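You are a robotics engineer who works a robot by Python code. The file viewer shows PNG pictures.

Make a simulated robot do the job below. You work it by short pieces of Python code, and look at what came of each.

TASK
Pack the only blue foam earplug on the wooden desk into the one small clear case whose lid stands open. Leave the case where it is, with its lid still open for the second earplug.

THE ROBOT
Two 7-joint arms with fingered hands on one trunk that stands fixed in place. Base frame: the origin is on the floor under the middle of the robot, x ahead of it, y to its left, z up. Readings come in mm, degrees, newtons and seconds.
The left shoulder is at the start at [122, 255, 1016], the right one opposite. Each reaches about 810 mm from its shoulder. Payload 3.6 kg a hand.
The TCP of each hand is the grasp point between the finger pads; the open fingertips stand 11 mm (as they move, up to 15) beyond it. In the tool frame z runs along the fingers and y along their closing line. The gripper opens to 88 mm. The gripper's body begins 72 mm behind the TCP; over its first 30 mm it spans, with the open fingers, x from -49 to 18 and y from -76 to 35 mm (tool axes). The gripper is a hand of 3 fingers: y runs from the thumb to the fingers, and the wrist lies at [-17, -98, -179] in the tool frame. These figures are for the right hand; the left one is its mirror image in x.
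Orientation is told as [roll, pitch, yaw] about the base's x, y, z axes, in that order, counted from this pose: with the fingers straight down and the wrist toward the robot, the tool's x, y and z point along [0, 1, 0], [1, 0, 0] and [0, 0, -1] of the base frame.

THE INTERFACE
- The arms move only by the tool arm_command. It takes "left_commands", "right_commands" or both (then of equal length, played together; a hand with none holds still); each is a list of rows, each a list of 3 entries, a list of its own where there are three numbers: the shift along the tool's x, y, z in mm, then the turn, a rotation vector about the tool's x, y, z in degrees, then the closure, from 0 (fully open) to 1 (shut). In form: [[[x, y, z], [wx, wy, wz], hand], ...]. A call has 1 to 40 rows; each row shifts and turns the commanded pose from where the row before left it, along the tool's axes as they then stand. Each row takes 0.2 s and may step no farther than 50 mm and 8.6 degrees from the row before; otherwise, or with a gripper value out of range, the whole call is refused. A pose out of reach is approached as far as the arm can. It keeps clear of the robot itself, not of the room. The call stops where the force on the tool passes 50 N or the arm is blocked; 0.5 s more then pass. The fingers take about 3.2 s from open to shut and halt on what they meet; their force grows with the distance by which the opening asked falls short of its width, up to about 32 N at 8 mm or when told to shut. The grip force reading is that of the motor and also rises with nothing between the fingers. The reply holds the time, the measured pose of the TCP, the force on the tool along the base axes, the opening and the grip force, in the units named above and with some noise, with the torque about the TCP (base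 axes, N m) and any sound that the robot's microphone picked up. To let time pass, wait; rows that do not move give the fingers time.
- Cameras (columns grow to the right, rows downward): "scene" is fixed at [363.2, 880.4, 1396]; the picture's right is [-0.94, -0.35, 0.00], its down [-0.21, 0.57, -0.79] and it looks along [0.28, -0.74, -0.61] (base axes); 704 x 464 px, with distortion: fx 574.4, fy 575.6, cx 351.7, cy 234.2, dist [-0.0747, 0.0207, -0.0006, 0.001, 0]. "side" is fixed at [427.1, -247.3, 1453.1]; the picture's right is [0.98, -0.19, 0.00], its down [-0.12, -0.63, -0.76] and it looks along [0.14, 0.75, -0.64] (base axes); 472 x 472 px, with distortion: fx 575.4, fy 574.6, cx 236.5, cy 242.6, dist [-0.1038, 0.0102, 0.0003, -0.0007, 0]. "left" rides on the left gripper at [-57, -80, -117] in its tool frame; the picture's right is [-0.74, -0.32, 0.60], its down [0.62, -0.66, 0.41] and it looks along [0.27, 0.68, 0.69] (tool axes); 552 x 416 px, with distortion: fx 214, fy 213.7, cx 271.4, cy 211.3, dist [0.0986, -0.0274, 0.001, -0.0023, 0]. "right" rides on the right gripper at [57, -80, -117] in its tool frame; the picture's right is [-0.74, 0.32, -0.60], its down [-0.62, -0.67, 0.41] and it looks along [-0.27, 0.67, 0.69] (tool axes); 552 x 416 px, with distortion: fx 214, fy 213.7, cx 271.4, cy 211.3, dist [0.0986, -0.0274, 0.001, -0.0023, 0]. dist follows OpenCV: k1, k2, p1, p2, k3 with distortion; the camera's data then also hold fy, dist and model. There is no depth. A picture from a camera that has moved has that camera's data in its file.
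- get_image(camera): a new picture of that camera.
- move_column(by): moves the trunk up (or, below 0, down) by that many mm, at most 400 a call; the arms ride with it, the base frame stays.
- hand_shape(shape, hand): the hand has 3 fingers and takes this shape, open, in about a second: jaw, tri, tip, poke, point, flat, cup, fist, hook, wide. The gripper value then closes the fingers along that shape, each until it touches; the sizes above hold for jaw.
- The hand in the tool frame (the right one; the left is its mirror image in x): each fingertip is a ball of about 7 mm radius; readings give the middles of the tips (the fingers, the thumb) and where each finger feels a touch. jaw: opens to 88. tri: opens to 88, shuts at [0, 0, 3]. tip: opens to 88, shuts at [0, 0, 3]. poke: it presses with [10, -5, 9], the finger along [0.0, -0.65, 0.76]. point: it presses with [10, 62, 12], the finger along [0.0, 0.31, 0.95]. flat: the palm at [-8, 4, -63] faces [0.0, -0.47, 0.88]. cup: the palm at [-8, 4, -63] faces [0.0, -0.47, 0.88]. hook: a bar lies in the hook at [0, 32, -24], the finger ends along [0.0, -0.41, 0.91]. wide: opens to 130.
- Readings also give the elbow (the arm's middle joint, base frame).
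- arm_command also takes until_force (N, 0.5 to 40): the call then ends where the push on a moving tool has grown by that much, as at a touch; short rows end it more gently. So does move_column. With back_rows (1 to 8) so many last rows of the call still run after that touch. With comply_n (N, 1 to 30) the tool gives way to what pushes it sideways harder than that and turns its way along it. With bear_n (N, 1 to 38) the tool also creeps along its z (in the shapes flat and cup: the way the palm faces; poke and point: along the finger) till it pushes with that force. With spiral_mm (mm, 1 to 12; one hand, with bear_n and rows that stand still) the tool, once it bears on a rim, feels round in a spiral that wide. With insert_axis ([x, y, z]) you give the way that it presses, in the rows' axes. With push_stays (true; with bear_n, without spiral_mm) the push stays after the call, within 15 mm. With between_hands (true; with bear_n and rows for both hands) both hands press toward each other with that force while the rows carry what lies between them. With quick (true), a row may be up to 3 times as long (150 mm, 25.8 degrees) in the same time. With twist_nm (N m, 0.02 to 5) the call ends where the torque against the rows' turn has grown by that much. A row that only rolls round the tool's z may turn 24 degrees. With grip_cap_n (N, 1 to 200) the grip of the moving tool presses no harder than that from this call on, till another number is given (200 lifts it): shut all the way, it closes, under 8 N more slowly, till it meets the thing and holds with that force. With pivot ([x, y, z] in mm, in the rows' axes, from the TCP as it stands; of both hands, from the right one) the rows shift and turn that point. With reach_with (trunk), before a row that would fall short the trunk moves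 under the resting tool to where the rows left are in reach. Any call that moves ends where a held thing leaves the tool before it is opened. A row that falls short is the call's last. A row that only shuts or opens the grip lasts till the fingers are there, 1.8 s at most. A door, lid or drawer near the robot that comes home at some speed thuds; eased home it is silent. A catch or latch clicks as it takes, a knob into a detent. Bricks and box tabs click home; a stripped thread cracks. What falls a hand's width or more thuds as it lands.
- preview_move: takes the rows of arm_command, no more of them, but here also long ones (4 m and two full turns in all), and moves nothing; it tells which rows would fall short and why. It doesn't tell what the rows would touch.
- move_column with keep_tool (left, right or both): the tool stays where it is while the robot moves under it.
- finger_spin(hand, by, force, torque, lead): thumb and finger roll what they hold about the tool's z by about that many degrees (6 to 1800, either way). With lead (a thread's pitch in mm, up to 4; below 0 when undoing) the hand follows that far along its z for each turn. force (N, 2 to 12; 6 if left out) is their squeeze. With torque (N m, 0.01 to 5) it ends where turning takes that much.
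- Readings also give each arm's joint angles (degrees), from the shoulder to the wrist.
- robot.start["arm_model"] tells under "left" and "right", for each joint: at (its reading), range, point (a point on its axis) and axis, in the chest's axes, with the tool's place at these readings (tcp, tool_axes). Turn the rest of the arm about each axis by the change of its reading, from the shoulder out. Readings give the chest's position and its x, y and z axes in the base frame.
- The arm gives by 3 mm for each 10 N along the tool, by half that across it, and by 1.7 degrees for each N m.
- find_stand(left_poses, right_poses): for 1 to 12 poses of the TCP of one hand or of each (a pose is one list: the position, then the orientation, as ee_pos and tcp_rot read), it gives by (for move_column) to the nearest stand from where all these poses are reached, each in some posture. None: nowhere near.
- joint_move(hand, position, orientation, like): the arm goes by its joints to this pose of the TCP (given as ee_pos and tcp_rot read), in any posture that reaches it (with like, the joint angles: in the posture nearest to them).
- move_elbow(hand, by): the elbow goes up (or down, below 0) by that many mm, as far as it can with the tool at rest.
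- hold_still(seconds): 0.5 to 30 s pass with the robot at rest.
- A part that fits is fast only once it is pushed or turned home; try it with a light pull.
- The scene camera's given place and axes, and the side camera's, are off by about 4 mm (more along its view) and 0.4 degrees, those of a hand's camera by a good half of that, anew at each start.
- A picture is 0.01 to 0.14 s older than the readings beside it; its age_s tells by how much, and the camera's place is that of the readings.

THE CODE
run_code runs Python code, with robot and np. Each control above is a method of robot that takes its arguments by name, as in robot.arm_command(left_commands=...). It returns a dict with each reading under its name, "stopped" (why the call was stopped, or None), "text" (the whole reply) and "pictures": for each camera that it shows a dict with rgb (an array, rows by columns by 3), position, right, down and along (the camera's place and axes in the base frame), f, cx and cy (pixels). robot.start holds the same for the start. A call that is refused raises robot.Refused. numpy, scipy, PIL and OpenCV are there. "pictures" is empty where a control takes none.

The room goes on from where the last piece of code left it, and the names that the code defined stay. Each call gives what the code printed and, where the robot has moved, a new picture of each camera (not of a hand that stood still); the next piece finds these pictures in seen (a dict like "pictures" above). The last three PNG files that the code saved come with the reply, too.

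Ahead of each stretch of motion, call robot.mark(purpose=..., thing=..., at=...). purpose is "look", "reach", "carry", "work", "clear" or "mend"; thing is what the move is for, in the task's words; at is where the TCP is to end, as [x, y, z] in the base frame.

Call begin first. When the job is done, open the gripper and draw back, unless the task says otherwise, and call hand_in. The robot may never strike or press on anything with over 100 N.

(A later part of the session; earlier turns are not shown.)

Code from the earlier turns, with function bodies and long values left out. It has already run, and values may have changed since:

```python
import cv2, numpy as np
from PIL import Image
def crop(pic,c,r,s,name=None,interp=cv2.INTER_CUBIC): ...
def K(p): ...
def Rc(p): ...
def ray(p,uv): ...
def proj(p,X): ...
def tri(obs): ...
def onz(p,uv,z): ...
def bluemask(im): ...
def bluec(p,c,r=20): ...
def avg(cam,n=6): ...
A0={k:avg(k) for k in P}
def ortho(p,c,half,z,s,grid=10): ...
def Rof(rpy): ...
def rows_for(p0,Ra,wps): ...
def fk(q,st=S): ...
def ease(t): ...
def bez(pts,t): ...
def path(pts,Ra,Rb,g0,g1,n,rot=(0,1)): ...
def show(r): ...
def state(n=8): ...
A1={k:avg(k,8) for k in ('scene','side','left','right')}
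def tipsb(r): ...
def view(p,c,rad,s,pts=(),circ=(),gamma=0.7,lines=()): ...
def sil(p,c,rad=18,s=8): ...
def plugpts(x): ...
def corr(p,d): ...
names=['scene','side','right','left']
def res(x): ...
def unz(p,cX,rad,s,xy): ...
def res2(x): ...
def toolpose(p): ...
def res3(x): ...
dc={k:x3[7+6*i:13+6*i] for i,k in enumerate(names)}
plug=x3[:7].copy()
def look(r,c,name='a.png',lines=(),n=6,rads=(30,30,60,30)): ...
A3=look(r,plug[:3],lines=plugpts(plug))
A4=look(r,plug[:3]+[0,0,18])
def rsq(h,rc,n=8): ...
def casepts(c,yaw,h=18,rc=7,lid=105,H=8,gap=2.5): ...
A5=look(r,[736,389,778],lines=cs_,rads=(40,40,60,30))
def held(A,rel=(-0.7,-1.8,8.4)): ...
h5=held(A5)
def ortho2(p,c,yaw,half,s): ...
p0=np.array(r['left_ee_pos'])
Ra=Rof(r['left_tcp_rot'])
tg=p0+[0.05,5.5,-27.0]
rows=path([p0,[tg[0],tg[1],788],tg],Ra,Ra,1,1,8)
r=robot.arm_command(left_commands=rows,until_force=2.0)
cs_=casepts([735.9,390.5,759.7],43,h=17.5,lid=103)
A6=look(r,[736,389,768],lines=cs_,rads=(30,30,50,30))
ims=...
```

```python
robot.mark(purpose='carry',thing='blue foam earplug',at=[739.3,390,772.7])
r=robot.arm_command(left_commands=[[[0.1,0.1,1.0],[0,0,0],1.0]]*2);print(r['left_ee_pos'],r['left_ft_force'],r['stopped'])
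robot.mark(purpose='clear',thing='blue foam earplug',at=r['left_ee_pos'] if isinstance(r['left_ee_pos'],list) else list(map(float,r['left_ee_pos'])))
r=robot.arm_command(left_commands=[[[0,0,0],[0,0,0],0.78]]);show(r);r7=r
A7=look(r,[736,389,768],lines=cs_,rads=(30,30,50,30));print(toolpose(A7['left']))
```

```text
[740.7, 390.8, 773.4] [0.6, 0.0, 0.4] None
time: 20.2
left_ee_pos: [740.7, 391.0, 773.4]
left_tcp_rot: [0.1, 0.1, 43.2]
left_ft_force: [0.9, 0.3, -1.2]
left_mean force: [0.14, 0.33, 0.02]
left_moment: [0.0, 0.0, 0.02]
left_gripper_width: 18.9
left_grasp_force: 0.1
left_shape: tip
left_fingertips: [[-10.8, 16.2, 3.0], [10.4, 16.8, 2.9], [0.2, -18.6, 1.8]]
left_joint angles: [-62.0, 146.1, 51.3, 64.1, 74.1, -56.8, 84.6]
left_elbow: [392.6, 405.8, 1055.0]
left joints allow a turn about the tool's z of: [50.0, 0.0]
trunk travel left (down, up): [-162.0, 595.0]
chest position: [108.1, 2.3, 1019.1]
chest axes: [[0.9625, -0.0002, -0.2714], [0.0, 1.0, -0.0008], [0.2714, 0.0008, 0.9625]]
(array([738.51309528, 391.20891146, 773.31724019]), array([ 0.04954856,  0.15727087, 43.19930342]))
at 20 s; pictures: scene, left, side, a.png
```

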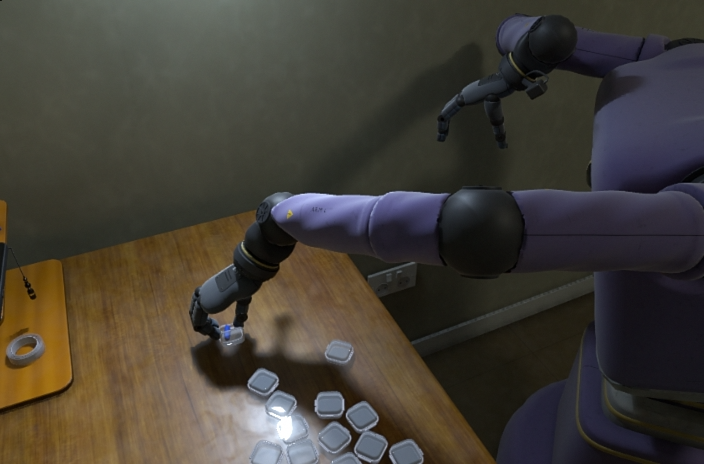

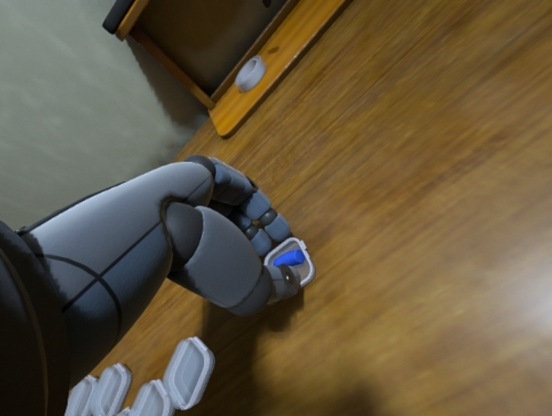

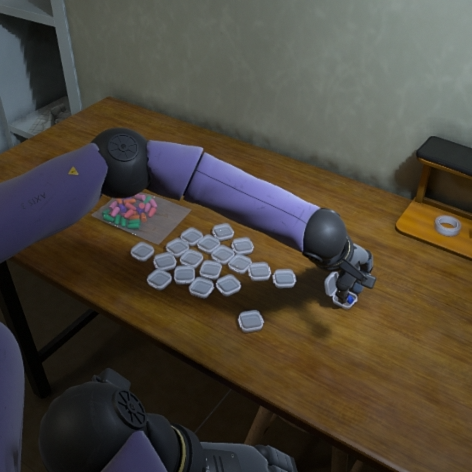

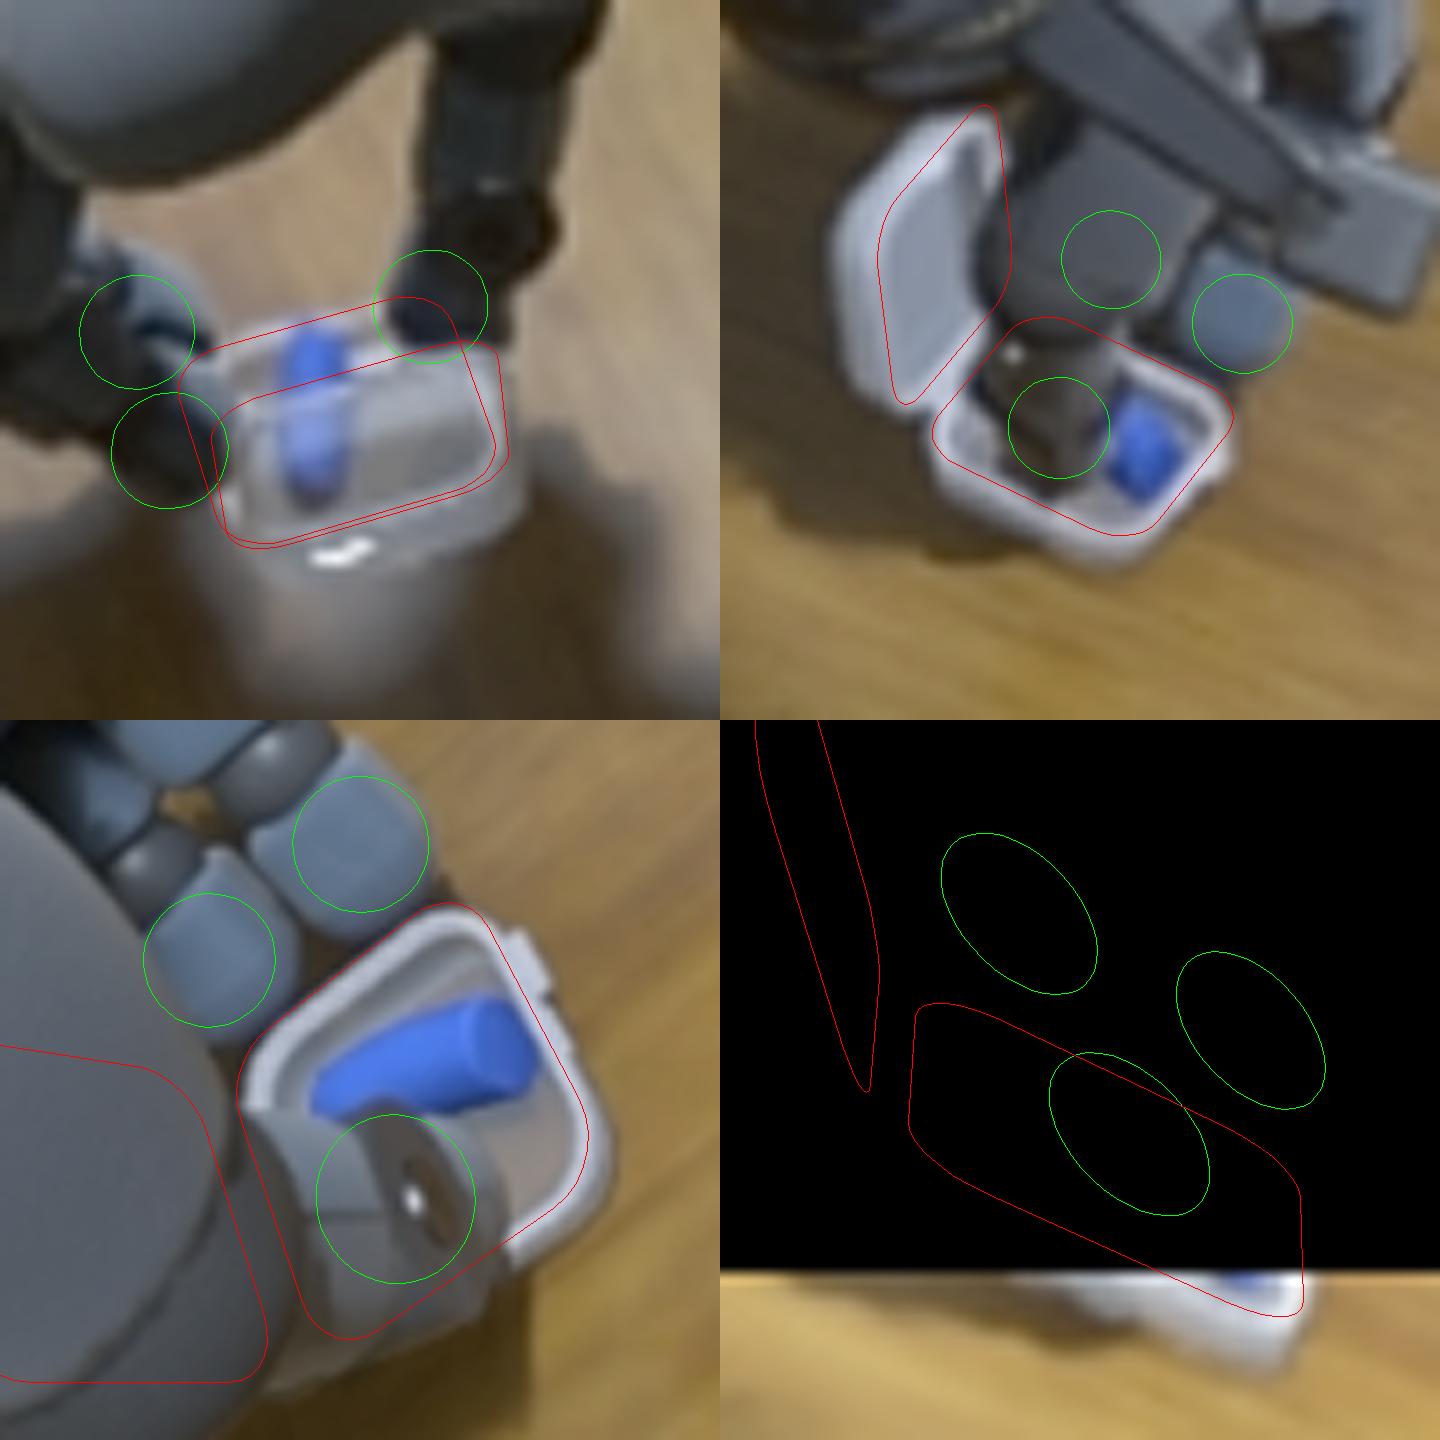

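```python
p0=np.array(r['left_ee_pos']);Ra=Rof(r['left_tcp_rot'])
tg=np.array([670,335,900.])
rows=path([p0,p0+[2,-2,60],p0+[0,-8,110],tg],Ra,Ra,0.78,0,12)
for i,row in enumerate(rows): row[2]=float(np.clip(0.78*(1-(i-1)/10),0,0.78))
pv=robot.preview_move(left_commands=rows)['text'];print(pv)
assert 'every row is in reach' in pv
robot.mark(purpose='clear',thing='small clear case',at=tg.tolist())
r=robot.arm_command(left_commands=rows);show(r)
A8={k:avg(k,6) for k in names}
ims=[[view(corr(A[k],dc[k]),proj(A[k],[731,394,765])[0],rad,500/(2*rad),gamma=.9) for k,rad in (('scene',25),('side',25),('left',40))] for A in (A0,A8)]
Image.fromarray(np.vstack([np.hstack(i) for i in ims])).save('a.png')
ob=[(corr(A8[k],dc[k]),bluec(A8[k],proj(A8[k],[737,391,758])[0].astype(int),25)[0]) for k in ('side','left')]
print(tri(ob),[onz(p,uv,757.5).round(1) for p,uv in ob])
```

```text
max step 19.4 0.0
every row is in reach
left fingertips at the last pose, as now bent (base frame): [[688.0, 339.0, 895.0], [674.0, 353.0, 895.0], [655.0, 322.0, 897.0]]
time: 23.1
left_ee_pos: [668.5, 334.4, 898.0]
left_tcp_rot: [0.0, 0.0, 43.3]
left_ft_force: [-0.7, 0.3, 0.7]
left_moment: [-0.03, 0.01, 0.0]
left_gripper_width: 82.9
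left_grasp_force: 0.1
left_shape: tip
left_fingertips: [[-9.6, 51.3, 3.2], [10.0, 51.3, 3.8], [0.4, -50.3, 0.4]]
left_joint angles: [-42.4, 139.8, 53.4, 90.7, 76.2, -74.8, 92.8]
left_elbow: [344.3, 438.2, 1137.1]
left joints allow a turn about the tool's z of: [130.0, -30.0]
trunk travel left (down, up): [-162.0, 595.0]
chest position: [107.4, 0.8, 1021.0]
chest axes: [[0.9629, -0.0002, -0.27], [0.0, 1.0, -0.0008], [0.27, 0.0008, 0.9629]]
(array([741.25863711, 390.6015392 , 757.6071321 ]), [array([ 0.5, -0.1]), array([-0.2,  0.6])]) [array([740.4, 390.8, 757.5]), array([742.2, 390.5, 757.5])]
at 23 s; pictures: scene, left, side, a.png
```

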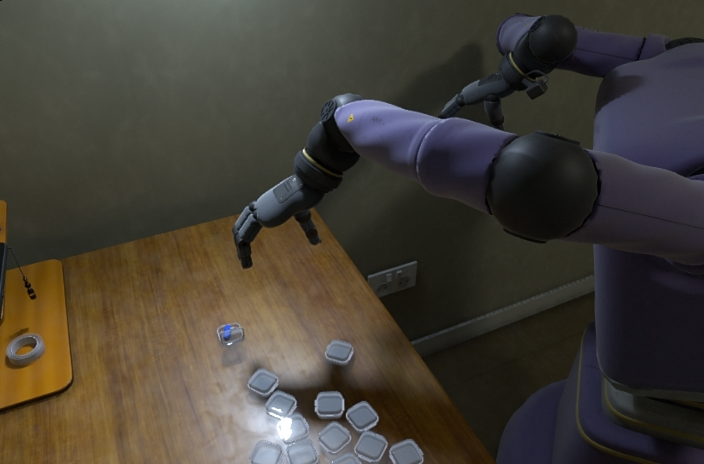

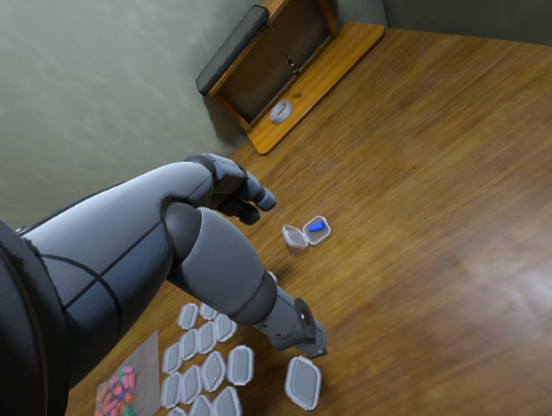

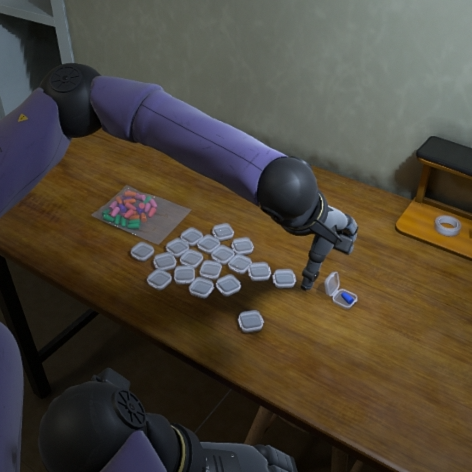

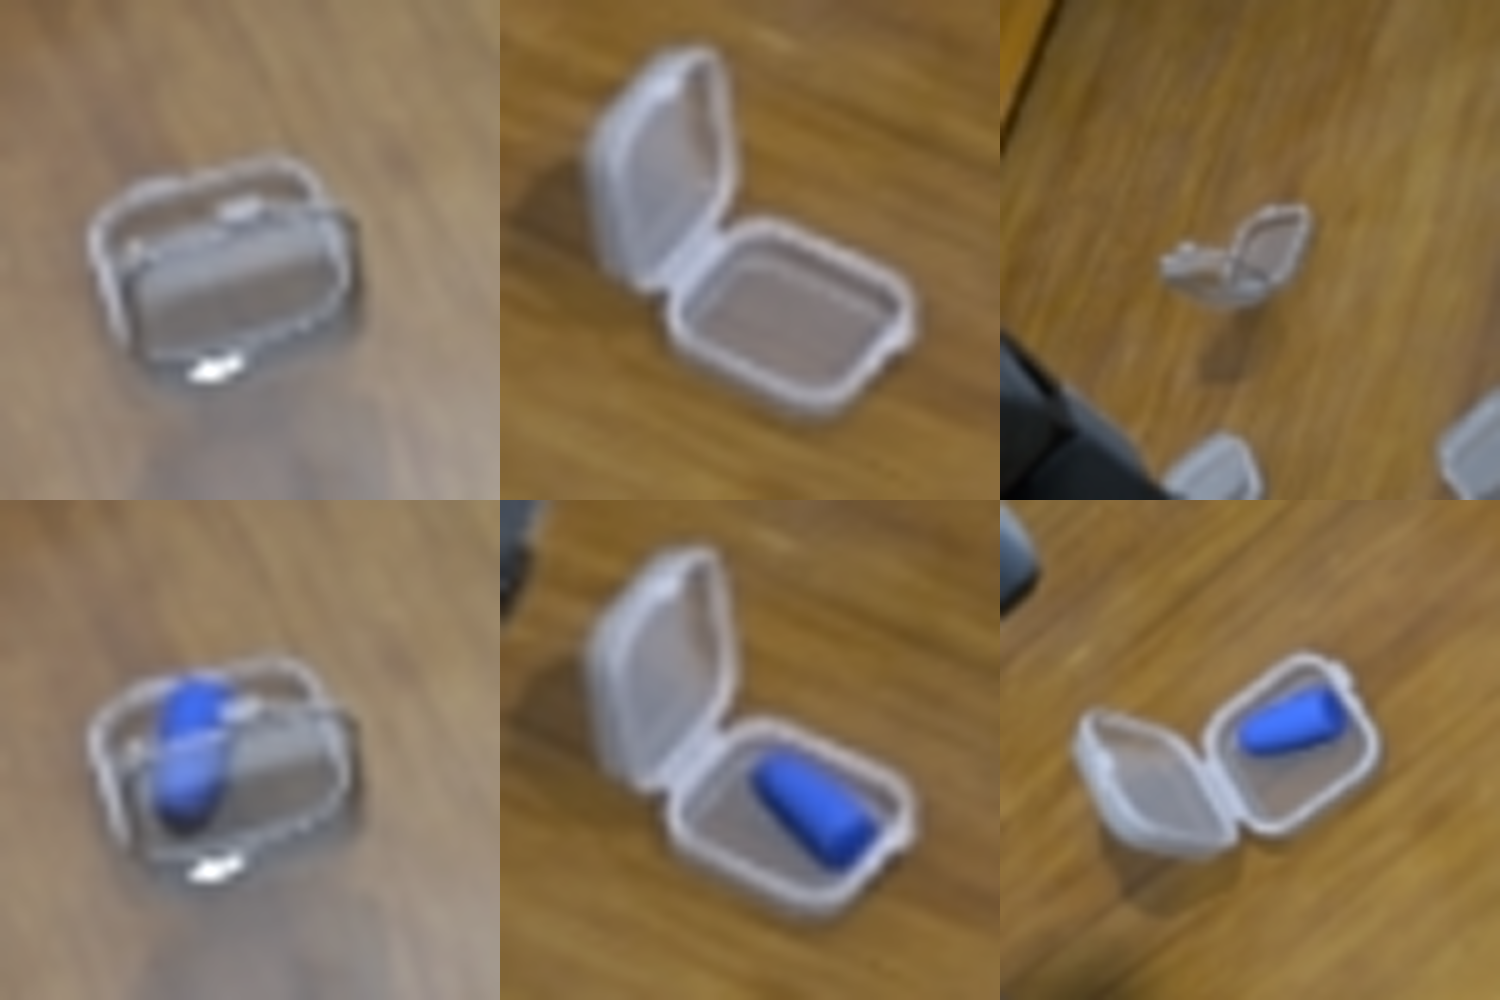

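Request:
hand_in()

```text
Handed in.
```

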